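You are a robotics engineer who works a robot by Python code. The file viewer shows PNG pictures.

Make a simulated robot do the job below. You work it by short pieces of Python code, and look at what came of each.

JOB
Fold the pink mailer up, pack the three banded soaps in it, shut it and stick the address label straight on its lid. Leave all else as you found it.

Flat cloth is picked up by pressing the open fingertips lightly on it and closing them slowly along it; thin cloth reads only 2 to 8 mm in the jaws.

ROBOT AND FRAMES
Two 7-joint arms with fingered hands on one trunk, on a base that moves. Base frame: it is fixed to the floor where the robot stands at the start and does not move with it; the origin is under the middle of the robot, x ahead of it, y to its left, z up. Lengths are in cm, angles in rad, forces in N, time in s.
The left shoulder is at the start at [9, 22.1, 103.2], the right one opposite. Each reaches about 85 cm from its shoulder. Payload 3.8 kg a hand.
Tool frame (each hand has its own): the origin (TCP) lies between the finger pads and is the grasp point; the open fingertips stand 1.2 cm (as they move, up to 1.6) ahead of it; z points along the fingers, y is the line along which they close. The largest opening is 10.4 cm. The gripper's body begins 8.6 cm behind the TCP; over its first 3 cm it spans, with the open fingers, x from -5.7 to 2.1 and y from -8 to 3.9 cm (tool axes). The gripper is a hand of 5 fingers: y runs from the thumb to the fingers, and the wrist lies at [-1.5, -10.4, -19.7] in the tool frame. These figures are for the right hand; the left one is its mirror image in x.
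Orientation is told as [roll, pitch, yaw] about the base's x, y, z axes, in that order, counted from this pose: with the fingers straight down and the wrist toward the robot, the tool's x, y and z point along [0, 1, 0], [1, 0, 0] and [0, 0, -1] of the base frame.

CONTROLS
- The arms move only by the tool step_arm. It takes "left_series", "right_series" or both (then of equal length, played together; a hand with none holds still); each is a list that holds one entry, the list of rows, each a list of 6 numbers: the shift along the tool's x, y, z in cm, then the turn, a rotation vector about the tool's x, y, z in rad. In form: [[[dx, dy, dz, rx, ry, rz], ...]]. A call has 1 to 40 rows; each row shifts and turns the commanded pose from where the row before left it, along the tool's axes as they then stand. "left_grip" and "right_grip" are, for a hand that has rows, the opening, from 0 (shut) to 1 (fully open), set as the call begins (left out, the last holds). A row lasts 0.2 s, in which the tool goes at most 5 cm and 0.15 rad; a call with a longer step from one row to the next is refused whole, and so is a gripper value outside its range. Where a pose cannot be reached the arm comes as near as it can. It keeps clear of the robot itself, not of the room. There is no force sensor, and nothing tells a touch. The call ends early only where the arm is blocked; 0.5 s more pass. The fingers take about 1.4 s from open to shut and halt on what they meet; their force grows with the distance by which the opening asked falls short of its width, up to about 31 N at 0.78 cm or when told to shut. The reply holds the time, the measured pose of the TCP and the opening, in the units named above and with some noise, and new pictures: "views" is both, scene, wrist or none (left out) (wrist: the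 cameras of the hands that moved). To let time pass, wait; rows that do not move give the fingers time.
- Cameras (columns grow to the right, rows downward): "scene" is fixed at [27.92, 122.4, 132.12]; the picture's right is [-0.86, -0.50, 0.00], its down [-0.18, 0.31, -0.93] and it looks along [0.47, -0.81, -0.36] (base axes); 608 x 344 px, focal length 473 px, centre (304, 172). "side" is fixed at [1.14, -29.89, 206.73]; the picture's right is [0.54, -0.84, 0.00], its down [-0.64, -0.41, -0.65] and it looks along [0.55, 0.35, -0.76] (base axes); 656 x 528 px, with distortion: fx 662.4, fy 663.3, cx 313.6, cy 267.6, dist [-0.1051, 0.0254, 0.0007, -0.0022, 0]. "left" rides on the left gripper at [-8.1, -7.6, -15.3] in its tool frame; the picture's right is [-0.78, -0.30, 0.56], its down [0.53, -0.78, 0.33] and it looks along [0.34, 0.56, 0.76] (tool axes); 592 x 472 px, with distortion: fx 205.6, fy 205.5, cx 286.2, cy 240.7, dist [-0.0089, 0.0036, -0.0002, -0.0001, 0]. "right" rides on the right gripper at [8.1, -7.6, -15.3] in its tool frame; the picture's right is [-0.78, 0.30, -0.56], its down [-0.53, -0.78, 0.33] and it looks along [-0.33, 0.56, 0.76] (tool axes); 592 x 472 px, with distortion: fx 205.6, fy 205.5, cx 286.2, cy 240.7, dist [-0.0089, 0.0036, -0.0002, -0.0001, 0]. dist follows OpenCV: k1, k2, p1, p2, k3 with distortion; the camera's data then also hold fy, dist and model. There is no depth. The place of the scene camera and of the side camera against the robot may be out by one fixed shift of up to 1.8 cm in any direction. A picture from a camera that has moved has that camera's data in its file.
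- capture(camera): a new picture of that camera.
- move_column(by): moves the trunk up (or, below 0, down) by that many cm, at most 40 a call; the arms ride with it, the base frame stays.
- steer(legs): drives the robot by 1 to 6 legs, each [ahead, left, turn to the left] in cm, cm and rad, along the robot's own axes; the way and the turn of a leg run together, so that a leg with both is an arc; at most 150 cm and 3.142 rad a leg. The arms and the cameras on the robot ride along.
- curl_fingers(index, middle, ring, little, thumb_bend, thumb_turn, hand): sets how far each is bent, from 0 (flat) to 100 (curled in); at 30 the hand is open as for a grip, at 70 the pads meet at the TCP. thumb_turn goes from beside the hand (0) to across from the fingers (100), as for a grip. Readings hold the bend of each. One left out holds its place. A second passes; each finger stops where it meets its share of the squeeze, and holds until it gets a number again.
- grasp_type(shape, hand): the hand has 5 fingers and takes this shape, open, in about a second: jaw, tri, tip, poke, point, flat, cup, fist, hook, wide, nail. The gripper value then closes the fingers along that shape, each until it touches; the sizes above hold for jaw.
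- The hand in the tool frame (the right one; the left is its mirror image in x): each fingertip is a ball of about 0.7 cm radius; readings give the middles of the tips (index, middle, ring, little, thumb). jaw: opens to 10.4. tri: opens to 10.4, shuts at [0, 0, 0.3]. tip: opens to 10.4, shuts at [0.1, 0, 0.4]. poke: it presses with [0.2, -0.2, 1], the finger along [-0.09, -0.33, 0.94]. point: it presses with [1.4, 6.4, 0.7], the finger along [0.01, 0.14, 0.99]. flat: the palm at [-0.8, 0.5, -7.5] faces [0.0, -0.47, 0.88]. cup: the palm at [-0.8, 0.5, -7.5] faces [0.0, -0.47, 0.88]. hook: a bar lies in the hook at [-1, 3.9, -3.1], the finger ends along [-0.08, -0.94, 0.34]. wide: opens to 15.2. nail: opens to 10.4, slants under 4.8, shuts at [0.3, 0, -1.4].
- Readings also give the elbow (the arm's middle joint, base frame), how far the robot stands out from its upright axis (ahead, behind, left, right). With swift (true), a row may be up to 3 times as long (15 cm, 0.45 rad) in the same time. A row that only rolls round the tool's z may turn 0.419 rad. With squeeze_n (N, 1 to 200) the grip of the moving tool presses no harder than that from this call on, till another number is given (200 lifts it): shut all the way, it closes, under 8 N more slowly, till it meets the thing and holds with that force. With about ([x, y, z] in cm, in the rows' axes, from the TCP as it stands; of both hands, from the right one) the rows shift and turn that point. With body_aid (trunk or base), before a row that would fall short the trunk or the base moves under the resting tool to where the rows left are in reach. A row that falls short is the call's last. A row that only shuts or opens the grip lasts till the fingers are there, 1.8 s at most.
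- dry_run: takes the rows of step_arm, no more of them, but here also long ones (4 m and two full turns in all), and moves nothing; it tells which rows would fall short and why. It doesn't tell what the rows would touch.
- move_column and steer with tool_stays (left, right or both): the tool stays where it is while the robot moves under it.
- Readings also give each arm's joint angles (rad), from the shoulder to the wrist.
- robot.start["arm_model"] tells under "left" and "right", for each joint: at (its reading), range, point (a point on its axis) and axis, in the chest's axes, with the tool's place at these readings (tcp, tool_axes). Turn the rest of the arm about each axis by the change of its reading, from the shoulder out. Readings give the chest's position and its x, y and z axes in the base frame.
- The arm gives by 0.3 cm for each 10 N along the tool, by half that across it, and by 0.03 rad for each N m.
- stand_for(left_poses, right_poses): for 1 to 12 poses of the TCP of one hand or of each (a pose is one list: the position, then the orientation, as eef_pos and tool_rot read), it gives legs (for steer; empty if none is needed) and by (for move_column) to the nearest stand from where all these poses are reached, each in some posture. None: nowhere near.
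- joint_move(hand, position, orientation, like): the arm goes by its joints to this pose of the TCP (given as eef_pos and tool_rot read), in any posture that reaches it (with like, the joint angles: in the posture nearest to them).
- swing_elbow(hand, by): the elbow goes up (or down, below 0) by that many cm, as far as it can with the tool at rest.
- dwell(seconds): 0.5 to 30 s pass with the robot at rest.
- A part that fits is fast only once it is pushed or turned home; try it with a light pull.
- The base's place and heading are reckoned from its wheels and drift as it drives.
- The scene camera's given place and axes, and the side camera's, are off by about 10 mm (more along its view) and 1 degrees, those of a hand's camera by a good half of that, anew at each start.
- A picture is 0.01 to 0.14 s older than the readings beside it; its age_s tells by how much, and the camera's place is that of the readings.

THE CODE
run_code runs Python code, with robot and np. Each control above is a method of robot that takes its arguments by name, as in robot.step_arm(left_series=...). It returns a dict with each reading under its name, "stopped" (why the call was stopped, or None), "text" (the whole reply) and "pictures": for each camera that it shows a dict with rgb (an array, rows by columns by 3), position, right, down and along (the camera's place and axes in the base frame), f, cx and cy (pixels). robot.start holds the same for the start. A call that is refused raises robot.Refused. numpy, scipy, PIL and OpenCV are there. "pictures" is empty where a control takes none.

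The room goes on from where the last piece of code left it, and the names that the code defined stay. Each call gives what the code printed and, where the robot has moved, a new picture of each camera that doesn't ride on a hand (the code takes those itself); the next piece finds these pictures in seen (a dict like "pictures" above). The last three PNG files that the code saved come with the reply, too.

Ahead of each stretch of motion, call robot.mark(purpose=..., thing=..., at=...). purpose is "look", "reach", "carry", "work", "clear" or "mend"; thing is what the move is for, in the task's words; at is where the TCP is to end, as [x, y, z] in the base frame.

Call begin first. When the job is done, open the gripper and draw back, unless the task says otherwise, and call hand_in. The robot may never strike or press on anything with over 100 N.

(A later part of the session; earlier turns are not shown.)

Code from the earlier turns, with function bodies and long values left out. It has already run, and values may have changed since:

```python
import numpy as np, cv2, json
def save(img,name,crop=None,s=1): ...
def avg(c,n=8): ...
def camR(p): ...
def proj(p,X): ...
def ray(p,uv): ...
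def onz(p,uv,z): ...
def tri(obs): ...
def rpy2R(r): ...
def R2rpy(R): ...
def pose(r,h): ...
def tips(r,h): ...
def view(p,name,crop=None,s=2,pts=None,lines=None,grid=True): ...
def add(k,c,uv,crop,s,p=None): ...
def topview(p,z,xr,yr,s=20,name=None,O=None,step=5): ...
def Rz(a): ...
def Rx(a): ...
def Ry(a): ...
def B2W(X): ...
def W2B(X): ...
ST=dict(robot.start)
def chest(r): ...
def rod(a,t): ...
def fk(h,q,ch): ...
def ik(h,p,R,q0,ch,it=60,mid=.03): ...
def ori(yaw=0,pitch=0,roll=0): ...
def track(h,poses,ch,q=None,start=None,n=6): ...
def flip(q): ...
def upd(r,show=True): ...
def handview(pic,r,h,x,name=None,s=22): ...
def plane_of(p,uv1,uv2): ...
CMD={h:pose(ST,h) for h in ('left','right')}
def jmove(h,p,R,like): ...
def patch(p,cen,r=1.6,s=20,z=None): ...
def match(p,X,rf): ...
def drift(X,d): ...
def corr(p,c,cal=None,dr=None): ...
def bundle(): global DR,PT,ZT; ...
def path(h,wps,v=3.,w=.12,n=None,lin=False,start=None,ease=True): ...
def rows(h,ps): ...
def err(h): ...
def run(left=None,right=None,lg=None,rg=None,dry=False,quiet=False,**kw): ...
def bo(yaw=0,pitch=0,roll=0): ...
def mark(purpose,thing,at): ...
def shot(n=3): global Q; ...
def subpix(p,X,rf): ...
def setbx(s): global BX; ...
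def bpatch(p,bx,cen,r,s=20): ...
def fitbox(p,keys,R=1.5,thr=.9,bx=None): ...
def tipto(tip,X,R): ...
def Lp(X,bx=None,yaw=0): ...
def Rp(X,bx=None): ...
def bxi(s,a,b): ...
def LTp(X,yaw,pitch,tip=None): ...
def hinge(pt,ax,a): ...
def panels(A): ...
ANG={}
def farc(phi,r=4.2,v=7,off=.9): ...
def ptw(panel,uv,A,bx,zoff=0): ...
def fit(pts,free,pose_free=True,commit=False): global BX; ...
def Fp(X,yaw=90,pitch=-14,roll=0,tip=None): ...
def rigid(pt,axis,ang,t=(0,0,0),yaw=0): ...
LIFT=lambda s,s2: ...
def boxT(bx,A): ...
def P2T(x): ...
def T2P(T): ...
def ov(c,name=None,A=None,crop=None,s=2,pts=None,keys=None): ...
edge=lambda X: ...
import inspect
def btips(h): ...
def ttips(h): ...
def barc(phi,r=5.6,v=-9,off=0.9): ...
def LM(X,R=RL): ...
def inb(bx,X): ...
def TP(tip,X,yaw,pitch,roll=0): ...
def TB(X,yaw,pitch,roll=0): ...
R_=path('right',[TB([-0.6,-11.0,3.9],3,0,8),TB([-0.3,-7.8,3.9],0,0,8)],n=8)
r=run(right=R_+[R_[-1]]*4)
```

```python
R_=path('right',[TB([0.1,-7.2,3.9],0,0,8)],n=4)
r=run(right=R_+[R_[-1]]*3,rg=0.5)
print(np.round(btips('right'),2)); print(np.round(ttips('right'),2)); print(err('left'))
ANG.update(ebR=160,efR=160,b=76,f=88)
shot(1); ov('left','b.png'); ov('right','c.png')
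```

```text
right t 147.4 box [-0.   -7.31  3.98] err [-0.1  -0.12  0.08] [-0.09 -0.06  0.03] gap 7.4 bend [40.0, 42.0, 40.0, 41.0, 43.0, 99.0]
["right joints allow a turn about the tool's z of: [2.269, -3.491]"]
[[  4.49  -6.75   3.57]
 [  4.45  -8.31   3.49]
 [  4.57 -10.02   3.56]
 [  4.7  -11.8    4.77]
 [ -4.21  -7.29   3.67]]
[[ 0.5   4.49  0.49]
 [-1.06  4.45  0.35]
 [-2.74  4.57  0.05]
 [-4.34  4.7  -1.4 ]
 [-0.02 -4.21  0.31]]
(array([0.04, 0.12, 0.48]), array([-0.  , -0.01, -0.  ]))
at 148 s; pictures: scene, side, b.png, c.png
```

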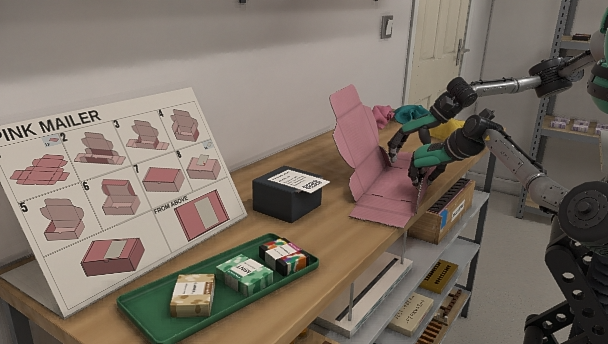

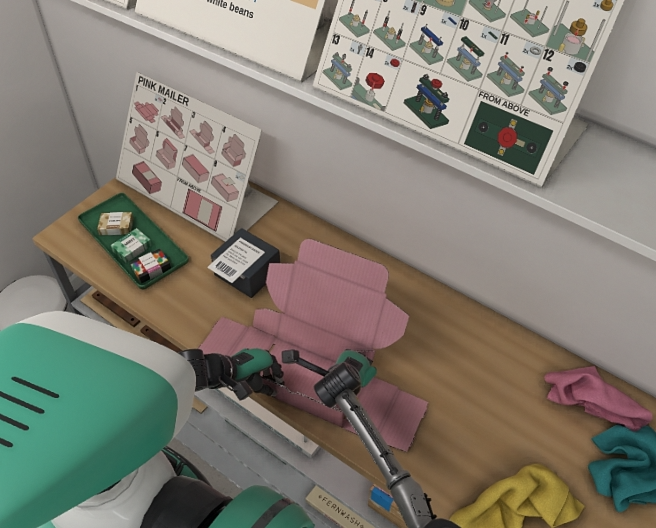

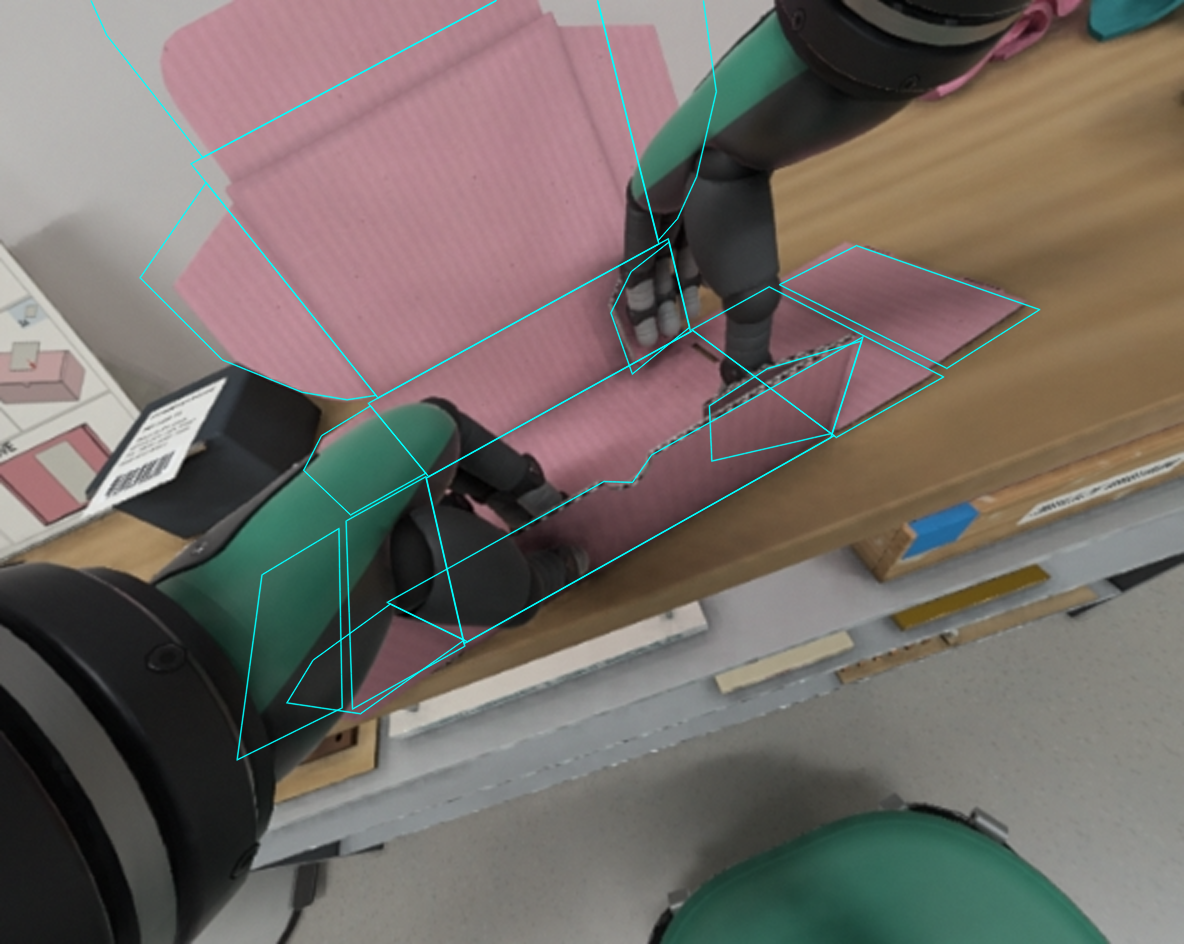

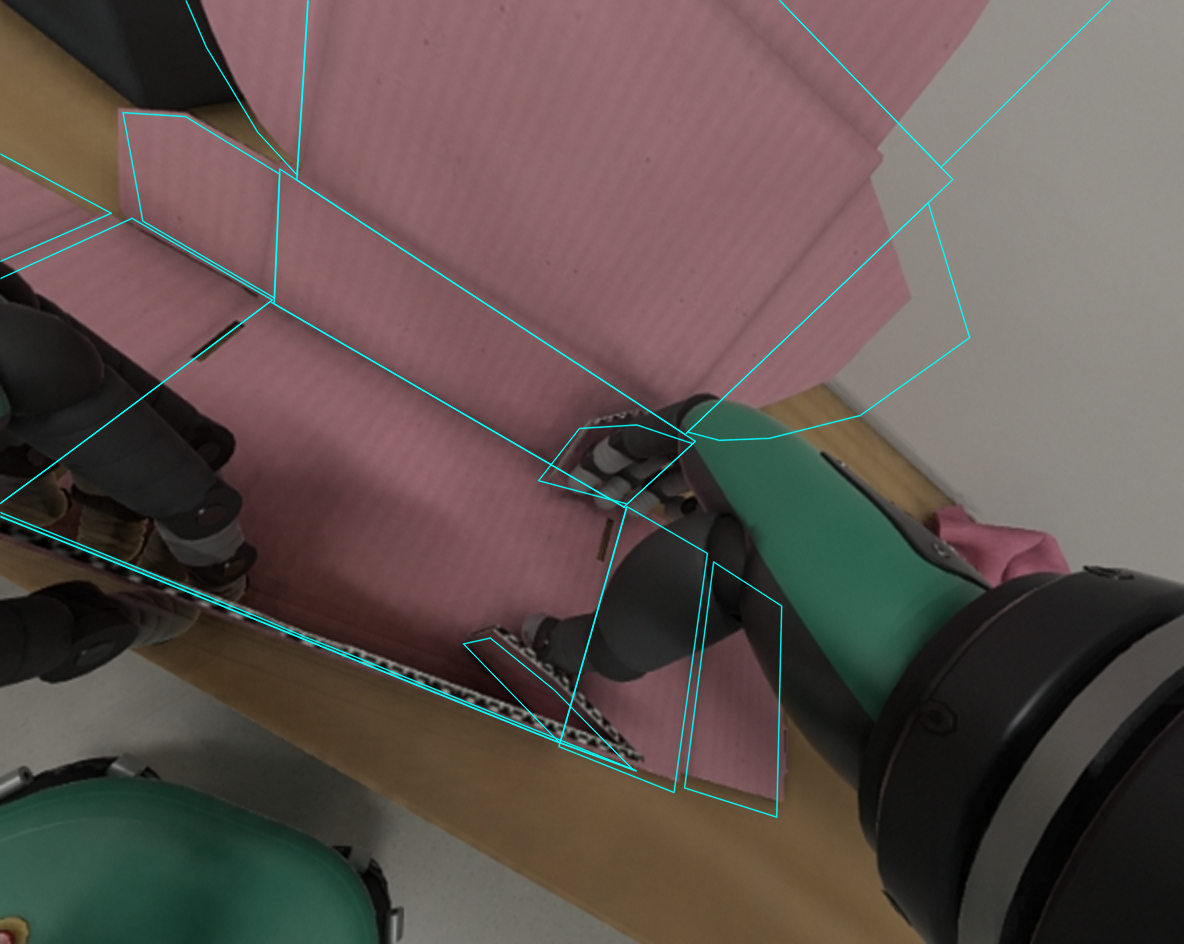

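```python
shot(2)
pts=[np.array([x,y,86.0]) for x in (50,55,60,65,70) for y in (-25,-30,-35,-40)]
view(Q['side'],'a.png',(430,430,630,528),6,pts=pts)
view(Q['scene'],'b.png',(400,95,500,155),10,pts=pts)
print([np.round(proj(Q['side'],p),0) for p in pts[:4]])
```

```text
[array([[442., 507.]]), array([[467., 521.]]), array([[491., 535.]]), array([[517., 549.]])]
at 148 s; pictures: a.png, b.png
```

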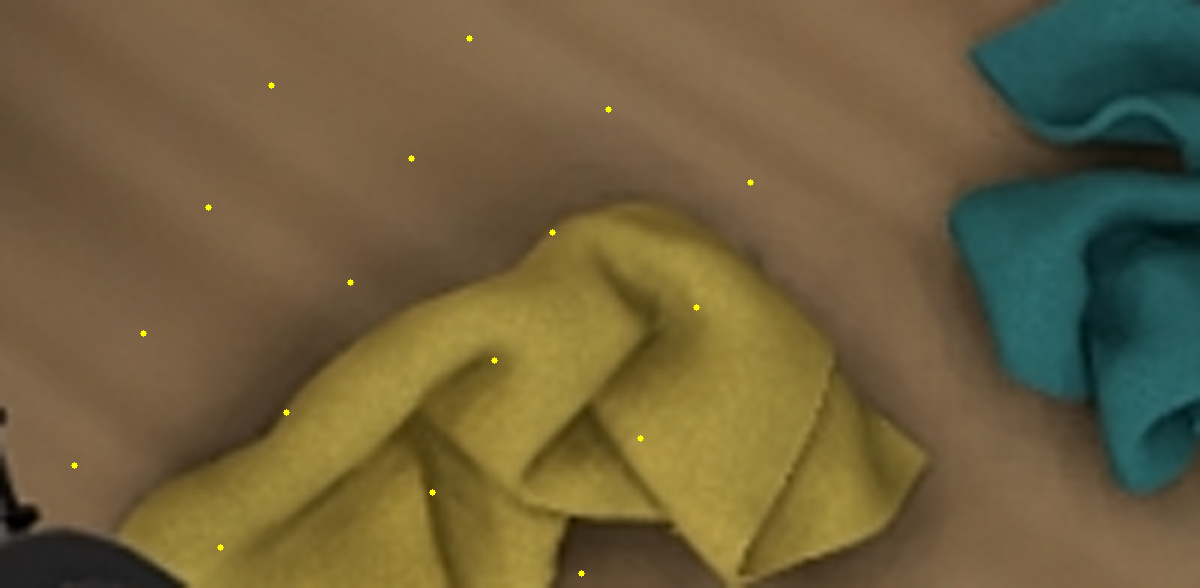

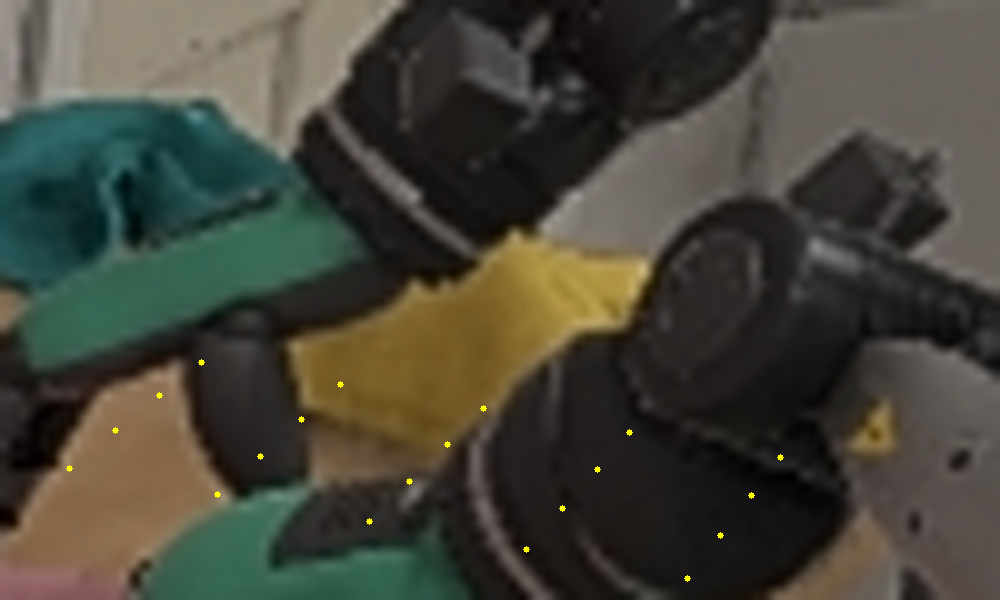

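```python
fm=np.array([-1.11,10.6,-2.02])   # flat middle tip, right hand
Rw=[TB([0.1,-14.5,4.3],3,0,6),TB([-0.3,-23,6.5],40,3,3),TP(fm,[0.1,-26.5,5.5],90,8,0)]
R_=path('right',Rw,n=16)
mark('reach','pink mailer: right side panel',R_[-1][0])
r=run(right=R_)
r=robot.curl_fingers(index=0,middle=0,ring=0,little=0,thumb_bend=67,hand='right'); upd(r)
print(ST['time'],ST['right_bend'],ST['right_joint angles']); print(np.round(btips('right'),2)); print(np.round(ttips('right'),2))
ANG.update(ebR=83,efR=83,b=73,f=88)
shot(2); ov('side','a.png'); ov('left','b.png'); ov('right','c.png')
```

```text
right t 152.0 box [ -0.99 -37.28   5.  ] err [0.02 0.   0.03] [-0.14  0.05  0.21] gap 7.94 bend [40.0, 41.0, 40.0, 41.0, 39.0, 99.0]
["right joints allow a turn about the tool's z of: [4.189, -1.396]"]
153.2 [11.0, 10.0, 4.0, 29.0, 68.0, 99.0] [1.045, 0.92, -1.105, 1.065, 1.789, -1.431, -1.628]
[[ -2.04 -28.93   4.9 ]
 [  0.02 -27.94   4.67]
 [  2.18 -27.72   5.58]
 [  3.71 -31.32   6.02]
 [ -1.35 -38.59   4.86]]
[[ 1.03  8.26 -1.1 ]
 [-1.03  9.27 -1.03]
 [-3.18  9.35 -1.96]
 [-4.71  5.72 -1.89]
 [ 0.35 -1.3   0.32]]
at 153 s; pictures: scene, side, a.png, b.png, c.png
```

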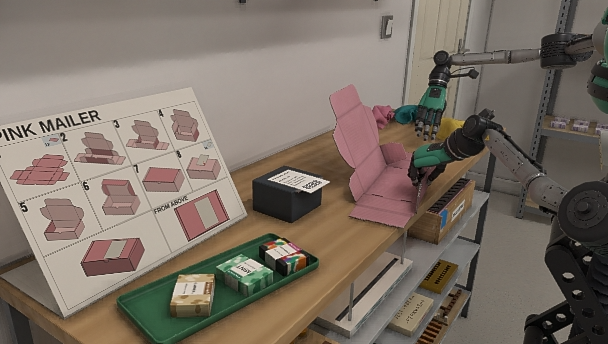

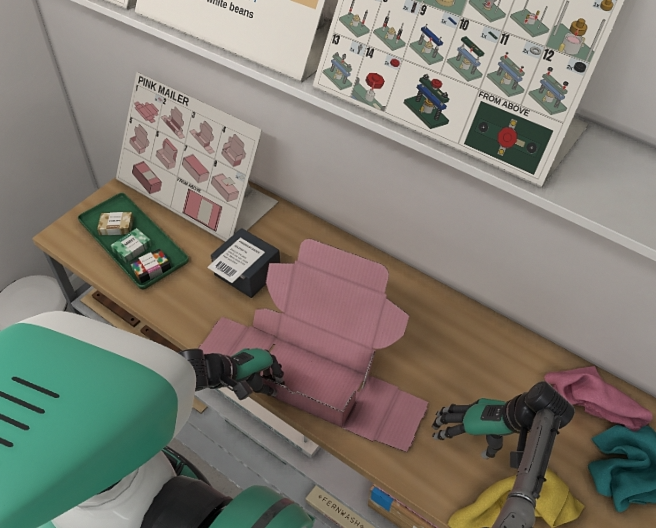

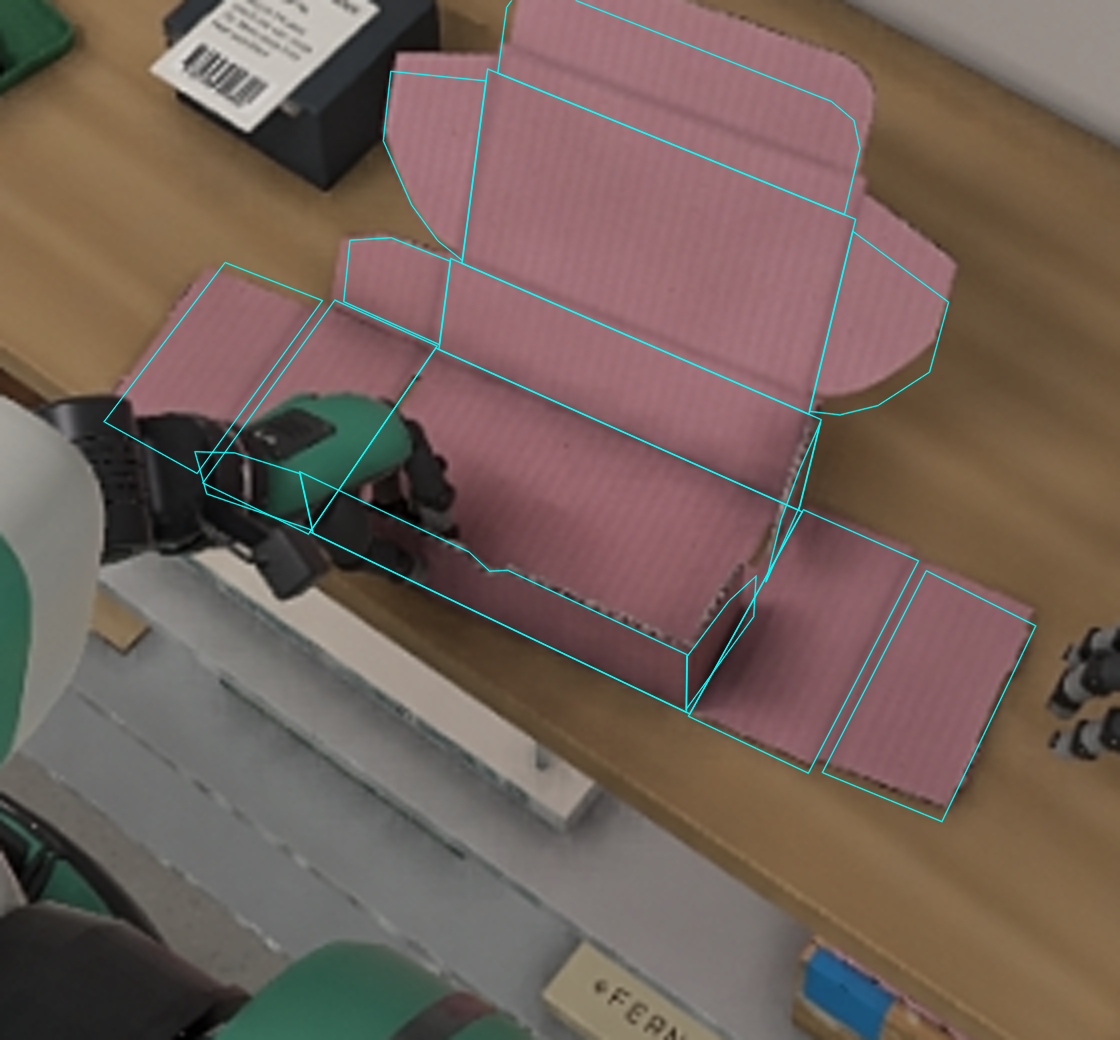

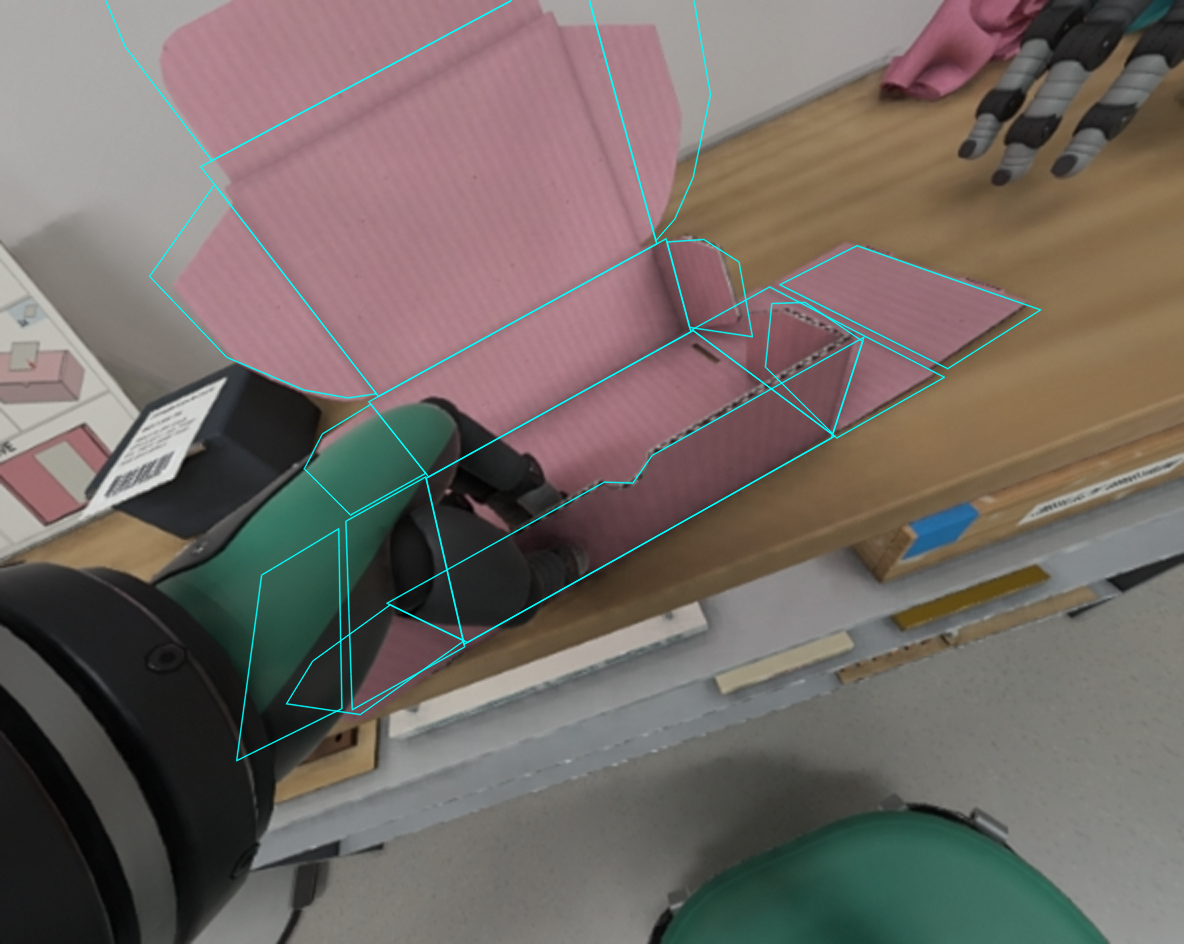

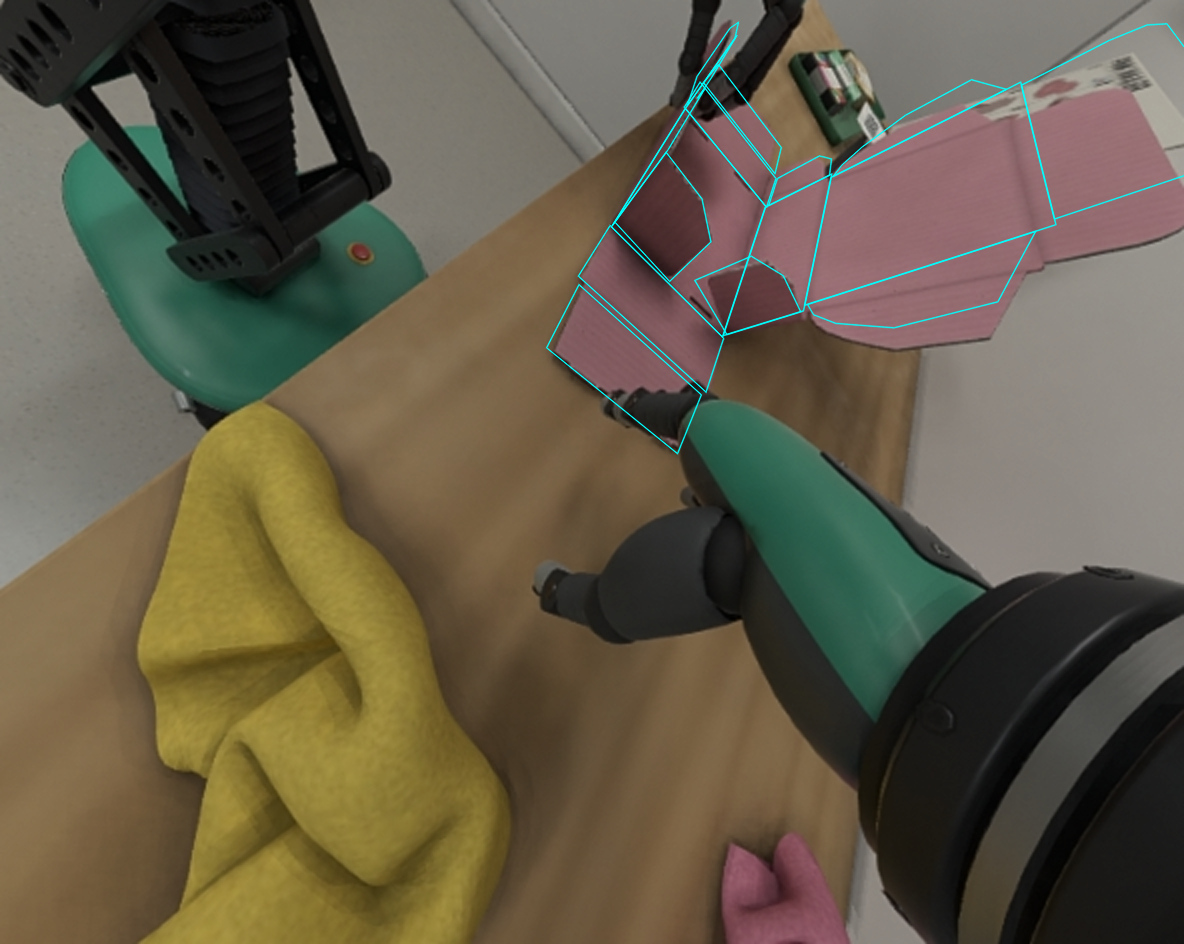

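```python
pts=[('side','iL',(6.05,24.75),(216,265)),('side','iR',(-6.05,-24.75),(945,805)),('side','iR',(6.05,-24.75),(1032,609)),('left','floor',(3.5,-10.67),(706,353)),('left','iR',(6.05,-24.75),(848,243)),('left','iR',(-6.05,-24.75),(1027,305)),
('right','floor',(3.5,-10.67),(701,307)),('right','iR',(-6.05,-24.75),(555,352)),
('left','ebR',(6.95,-17.2),(740,321)),('left','ebR',(11.37,-17.2),(726,265)),('left','efR',(-11.37,-17.2),(752,312)),('right','ebR',(6.95,-17.2),(708,279)),('right','ebR',(11.37,-17.2),(768,263)),
('right','efR',(-6.95,-17.2),(668,279)),('right','efR',(-11.37,-17.2),(709,241)),('side','efR',(-11.37,-17.2),(741,565)),('side','ebR',(11.37,-17.2),(783,513)),
('left','f',(-13.1,-11),(852,335)),('side','f',(-13.1,-11),(690,645)),('side','lid',(25.95,-10.3),(864,178)),('side','lid',(25.95,10.3),(503,44)),('left','lid',(25.95,-10.3),(549,13))]
fit(pts,['f','efR','ebR','b'],commit=True)
ov('left','b.png'); ov('right','c.png'); print(np.round(btips('left'),2))
```

```text
[59.7  11.17 85.96] 5.68 {'f': np.float64(90.6), 'efR': np.float64(88.5), 'ebR': np.float64(81.2), 'b': np.float64(63.7)} res mm [ 3.   3.   2.4  1.   2.9  1.4  1.2  1.   2.5 13.8  0.2  1.3  2.2  3.4  4.6  1.4 11.   1.1  0.5  2.9  1.3  3. ]
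[[-5.93  3.12  3.4 ]
 [-6.07  4.78  2.98]
 [-5.82  6.54  2.75]
 [-5.83  8.35  3.37]
 [-7.22  3.98  3.35]]
at 153 s; pictures: b.png, c.png
```

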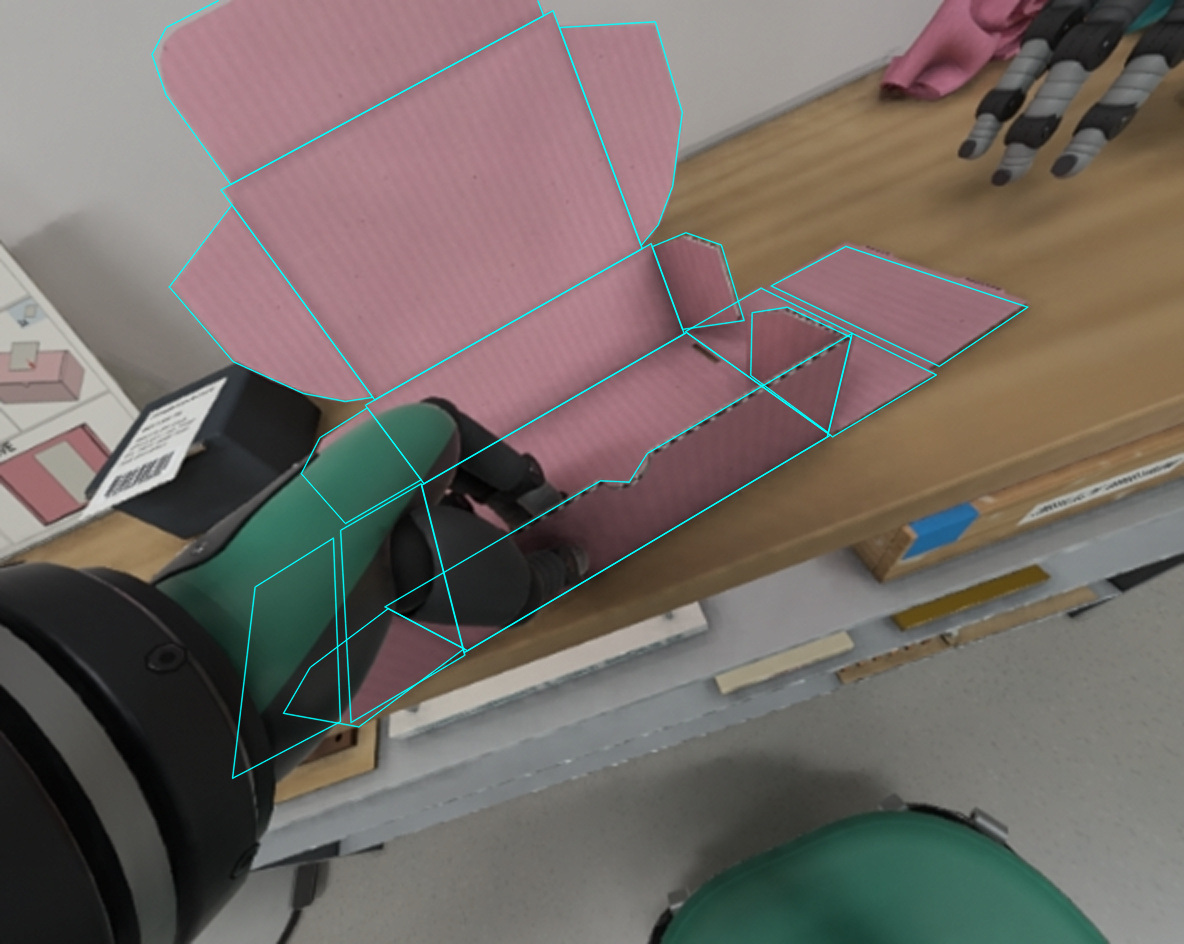

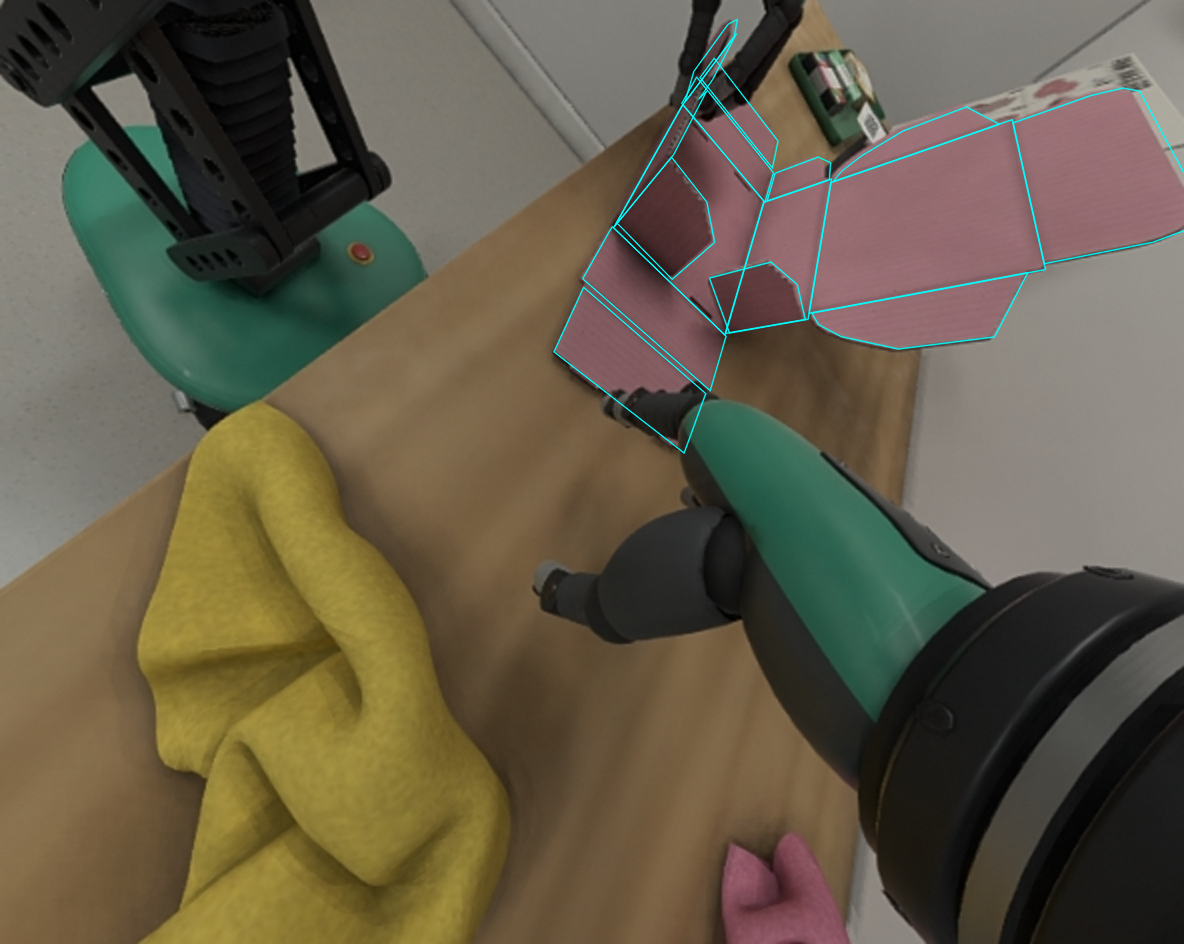

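```python
Rw=[Fp([5,-21.5,4.6],90,6),Fp([10.0,-15,3.7],90,4),Fp([9.9,-9.6,3.6],90,3),Fp([7.2,-9.5,4.4],90,3)]
R_=path('right',Rw,n=14)
mark('mend','pink mailer: stand the back wall up again',R_[-1][0])
r=run(right=R_)
print(ST['right_bend']); print(np.round(btips('right'),2))
r=robot.dwell(seconds=10); upd(r)
ANG.update(b=90)
shot(1); ov('side','a.png'); ov('left','b.png'); ov('right','c.png')
```

```text
right t 155.1 box [  6.85 -30.57   3.15] err [ -0.3  -11.42   0.65] [-2.97 -0.58  0.09] gap 11.12 bend [0.0, 0.0, 0.0, 6.0, 32.0, 100.0]
['right hand out of reach, approached as far as the arm can: row 7 (row 7: the arm is stretched; short by 2.3 cm and 0.017 rad)', "right joints allow a turn about the tool's z of: [0.0, 0.0]"]
[0.0, 0.0, 0.0, 6.0, 32.0, 100.0]
[[  5.59 -20.52   4.83]
 [  7.87 -19.97   3.75]
 [ 10.17 -20.55   4.52]
 [ 11.92 -23.06   5.51]
 [  6.64 -32.96   2.83]]
at 165 s; pictures: scene, side, a.png, b.png, c.png
```

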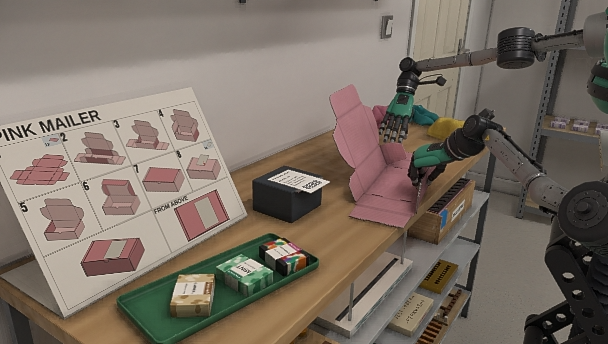

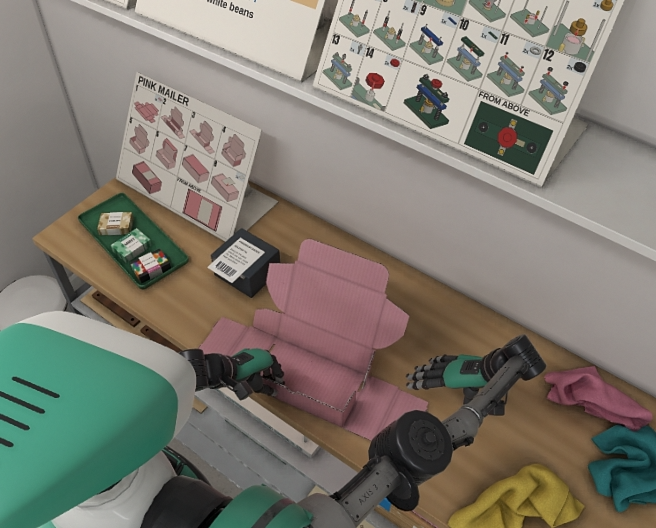

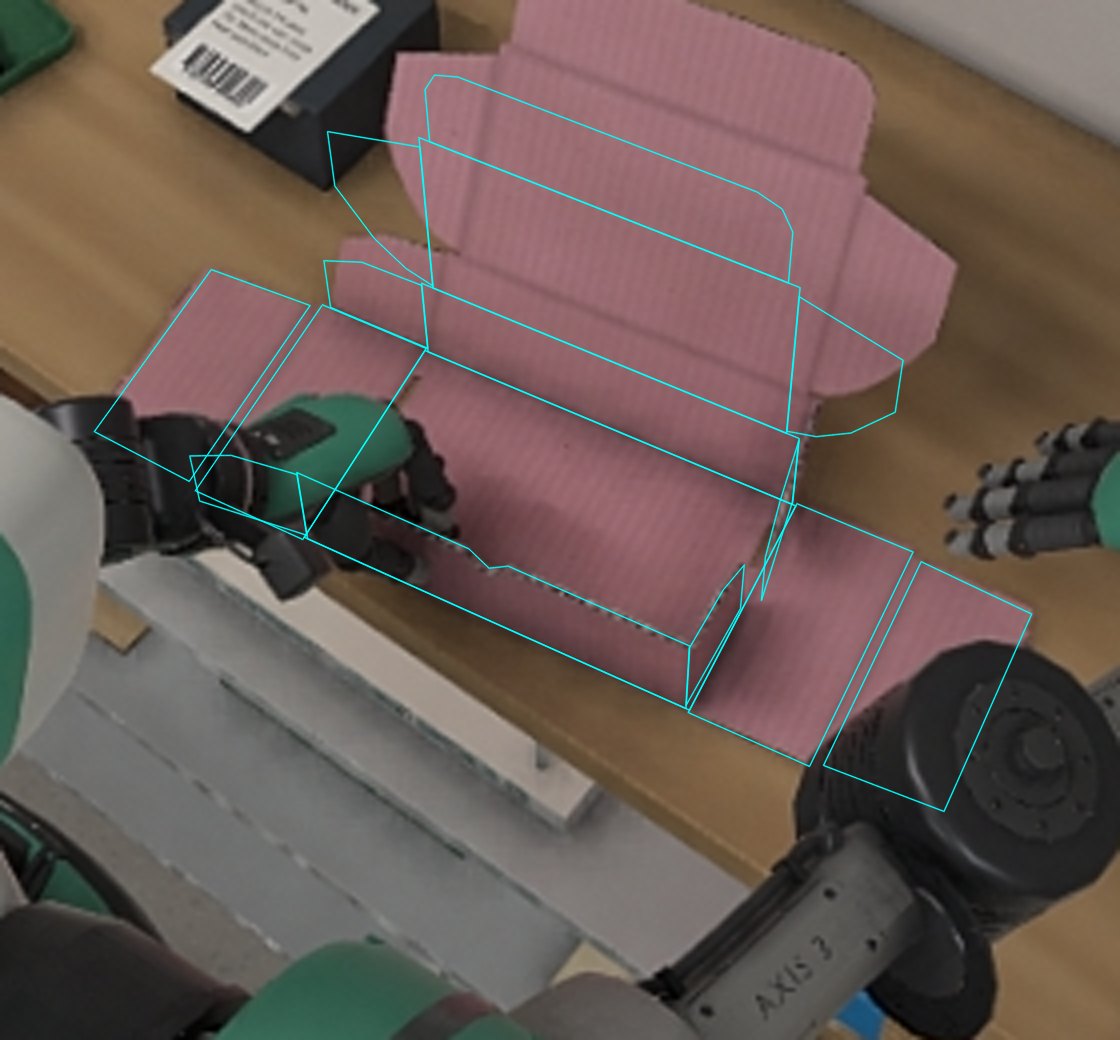

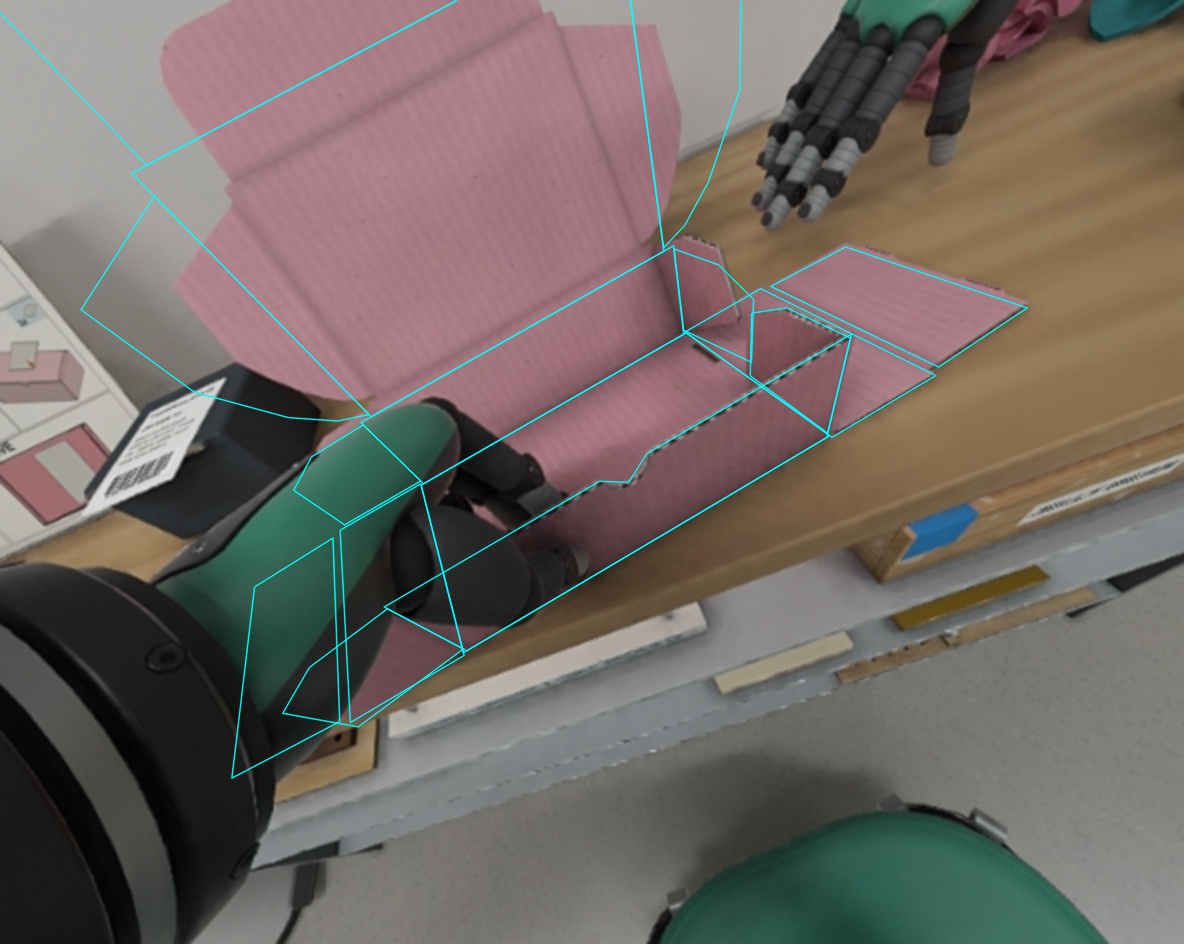

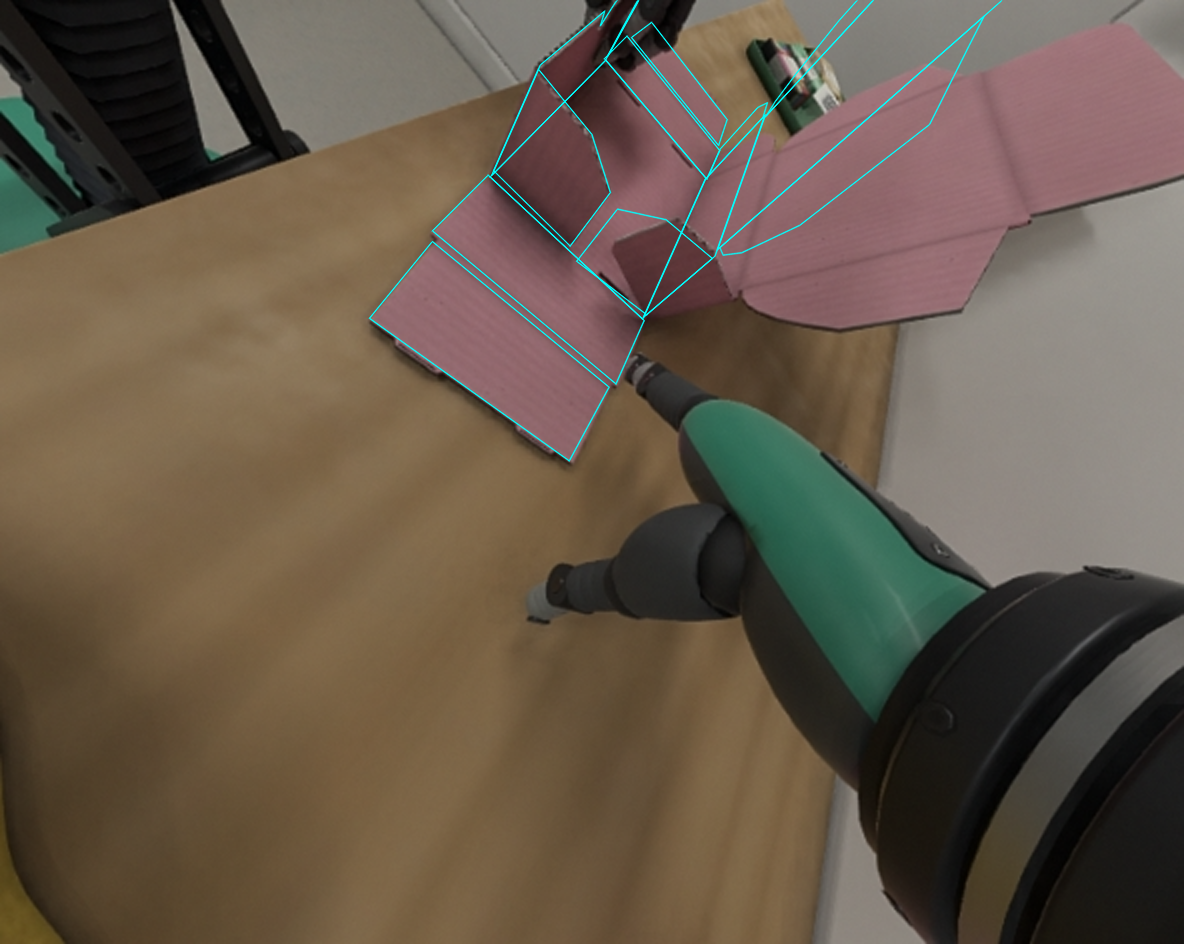

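```python
print(ST['right_joint angles'],ST['right_elbow'],ST['chest position']); print(np.round(ttips('right'),2))
p,R=pose(ST,'right'); print(np.round(p,2), np.round(CMD['right'][0],2))
r=robot.dry_run(right_series=[[[0,0,0,0,0,0]]]); print(r['text'][:600]); print(np.round(tips(ST,'right'),1))
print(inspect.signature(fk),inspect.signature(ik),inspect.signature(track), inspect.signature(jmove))
am=robot.start['arm_model']['right']; print(am)
```

```text
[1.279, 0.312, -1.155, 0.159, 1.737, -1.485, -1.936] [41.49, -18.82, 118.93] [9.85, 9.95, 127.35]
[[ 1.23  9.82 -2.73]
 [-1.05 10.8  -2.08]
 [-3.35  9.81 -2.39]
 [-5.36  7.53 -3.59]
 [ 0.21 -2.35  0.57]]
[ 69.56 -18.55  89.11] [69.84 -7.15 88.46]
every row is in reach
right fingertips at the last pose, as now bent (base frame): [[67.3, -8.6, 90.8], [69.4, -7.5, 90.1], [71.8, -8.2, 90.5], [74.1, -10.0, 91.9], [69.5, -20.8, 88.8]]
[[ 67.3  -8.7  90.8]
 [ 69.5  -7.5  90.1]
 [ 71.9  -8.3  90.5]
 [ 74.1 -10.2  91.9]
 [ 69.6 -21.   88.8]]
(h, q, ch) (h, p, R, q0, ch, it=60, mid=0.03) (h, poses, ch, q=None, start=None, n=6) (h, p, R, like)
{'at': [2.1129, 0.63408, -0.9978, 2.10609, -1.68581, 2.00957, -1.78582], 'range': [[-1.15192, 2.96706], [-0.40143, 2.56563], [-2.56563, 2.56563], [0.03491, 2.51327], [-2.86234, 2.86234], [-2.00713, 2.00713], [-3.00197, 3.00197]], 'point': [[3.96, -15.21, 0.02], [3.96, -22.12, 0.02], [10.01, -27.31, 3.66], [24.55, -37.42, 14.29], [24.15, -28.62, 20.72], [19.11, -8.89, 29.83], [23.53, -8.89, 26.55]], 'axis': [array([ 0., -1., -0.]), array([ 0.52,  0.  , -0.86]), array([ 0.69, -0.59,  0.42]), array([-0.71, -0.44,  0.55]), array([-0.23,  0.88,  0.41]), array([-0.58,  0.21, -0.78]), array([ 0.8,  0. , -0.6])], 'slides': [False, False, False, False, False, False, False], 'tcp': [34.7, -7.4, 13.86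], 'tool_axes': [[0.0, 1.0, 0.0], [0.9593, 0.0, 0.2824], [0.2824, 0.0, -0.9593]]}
at 165 s; pictures: scene, side
```

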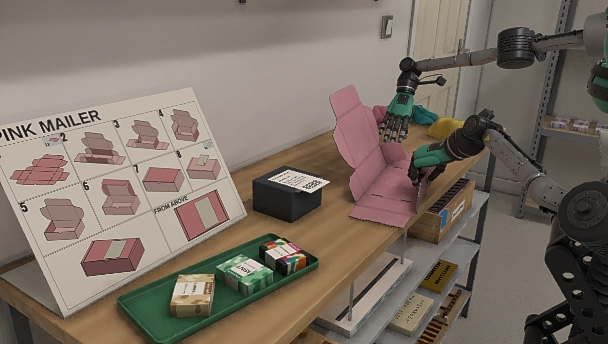

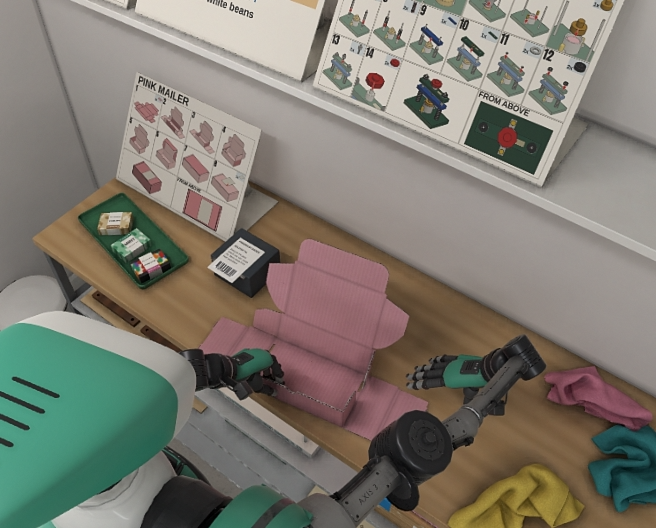

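```python
r=robot.dry_run(right_series=[[[0,0,0,0,0,0]]])
p,R=pose(ST,'right'); CMD['right']=(p,R)
Rw=[Fp([10.0,-15,3.7],70,3),Fp([10.2,-9.8,3.6],68,2),Fp([7.7,-9.7,4.4],75,2)]
R_=path('right',Rw,n=11)
r=run(right=R_,dry=True)
try: print(np.round(track('right',R_,chest(ST),q=np.array(ST['right_joint angles']))[0],2))
except Exception as e: print('track',e)
```

```text
every row is in reach
right fingertips at the last pose, as now bent (base frame): [[68.2, 2.6, 90.7], [70.5, 3.2, 90.0], [72.6, 1.9, 90.4], [74.3, -0.6, 91.6], [67.2, -9.6, 87.8]]
track setting an array element with a sequence. The requested array has an inhomogeneous shape after 1 dimensions. The detected shape was (5,) + inhomogeneous part.
at 165 s; pictures: scene, side
```

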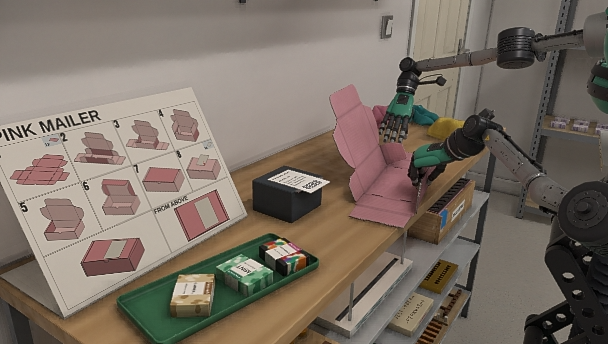

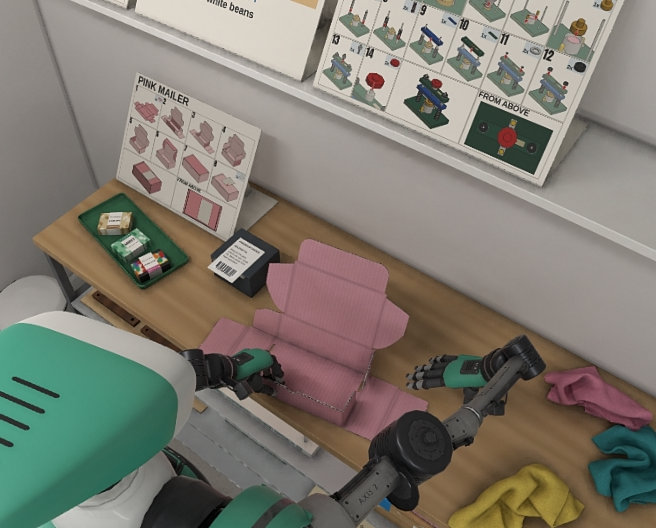

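```python
Rw=[Fp([10.0,-15,3.8],68,6),Fp([10.2,-9.8,3.8],66,5),Fp([7.7,-9.7,4.5],75,4)]
R_=path('right',Rw,n=11)
def ok(**k):
    r=run(dry=True,quiet=True,**k); t=r['text'] if isinstance(r,dict) else str(r)
    if 'every row is in reach' not in t: print(t[:700])
    return 'every row is in reach' in t
if ok(right=R_):
    mark('mend','pink mailer: stand the back wall up again',R_[-1][0])
    r=run(right=R_)
    print(ST['right_bend'],ST['right_joint angles']); print(np.round(btips('right'),2))
    shot(1); ov('side','a.png'); ov('left','b.png'); ov('right','c.png')
```

```text
every row is in reach
right fingertips at the last pose, as now bent (base frame): [[68.2, 2.6, 90.8], [70.5, 3.2, 90.1], [72.6, 1.8, 90.4], [74.4, -0.6, 91.8], [67.2, -9.7, 88.3]]
right t 167.8 box [  6.16 -19.4    2.68] err [-0.06  0.   -0.09] [ 0.08  0.22 -0.25] gap 11.65 bend [0.0, 0.0, 0.0, 1.0, 32.0, 100.0]
["right joints allow a turn about the tool's z of: [3.316, -0.524]"]
[0.0, 0.0, 0.0, 1.0, 32.0, 100.0] [1.056, 0.572, -1.122, 1.009, 1.656, -1.176, -1.183]
[[  7.46  -8.99   5.15]
 [  9.97  -9.2    4.02]
 [ 11.88 -10.63   4.44]
 [ 13.38 -13.33   5.72]
 [  5.33 -21.65   2.27]]
at 168 s; pictures: scene, side, a.png, b.png, c.png
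```

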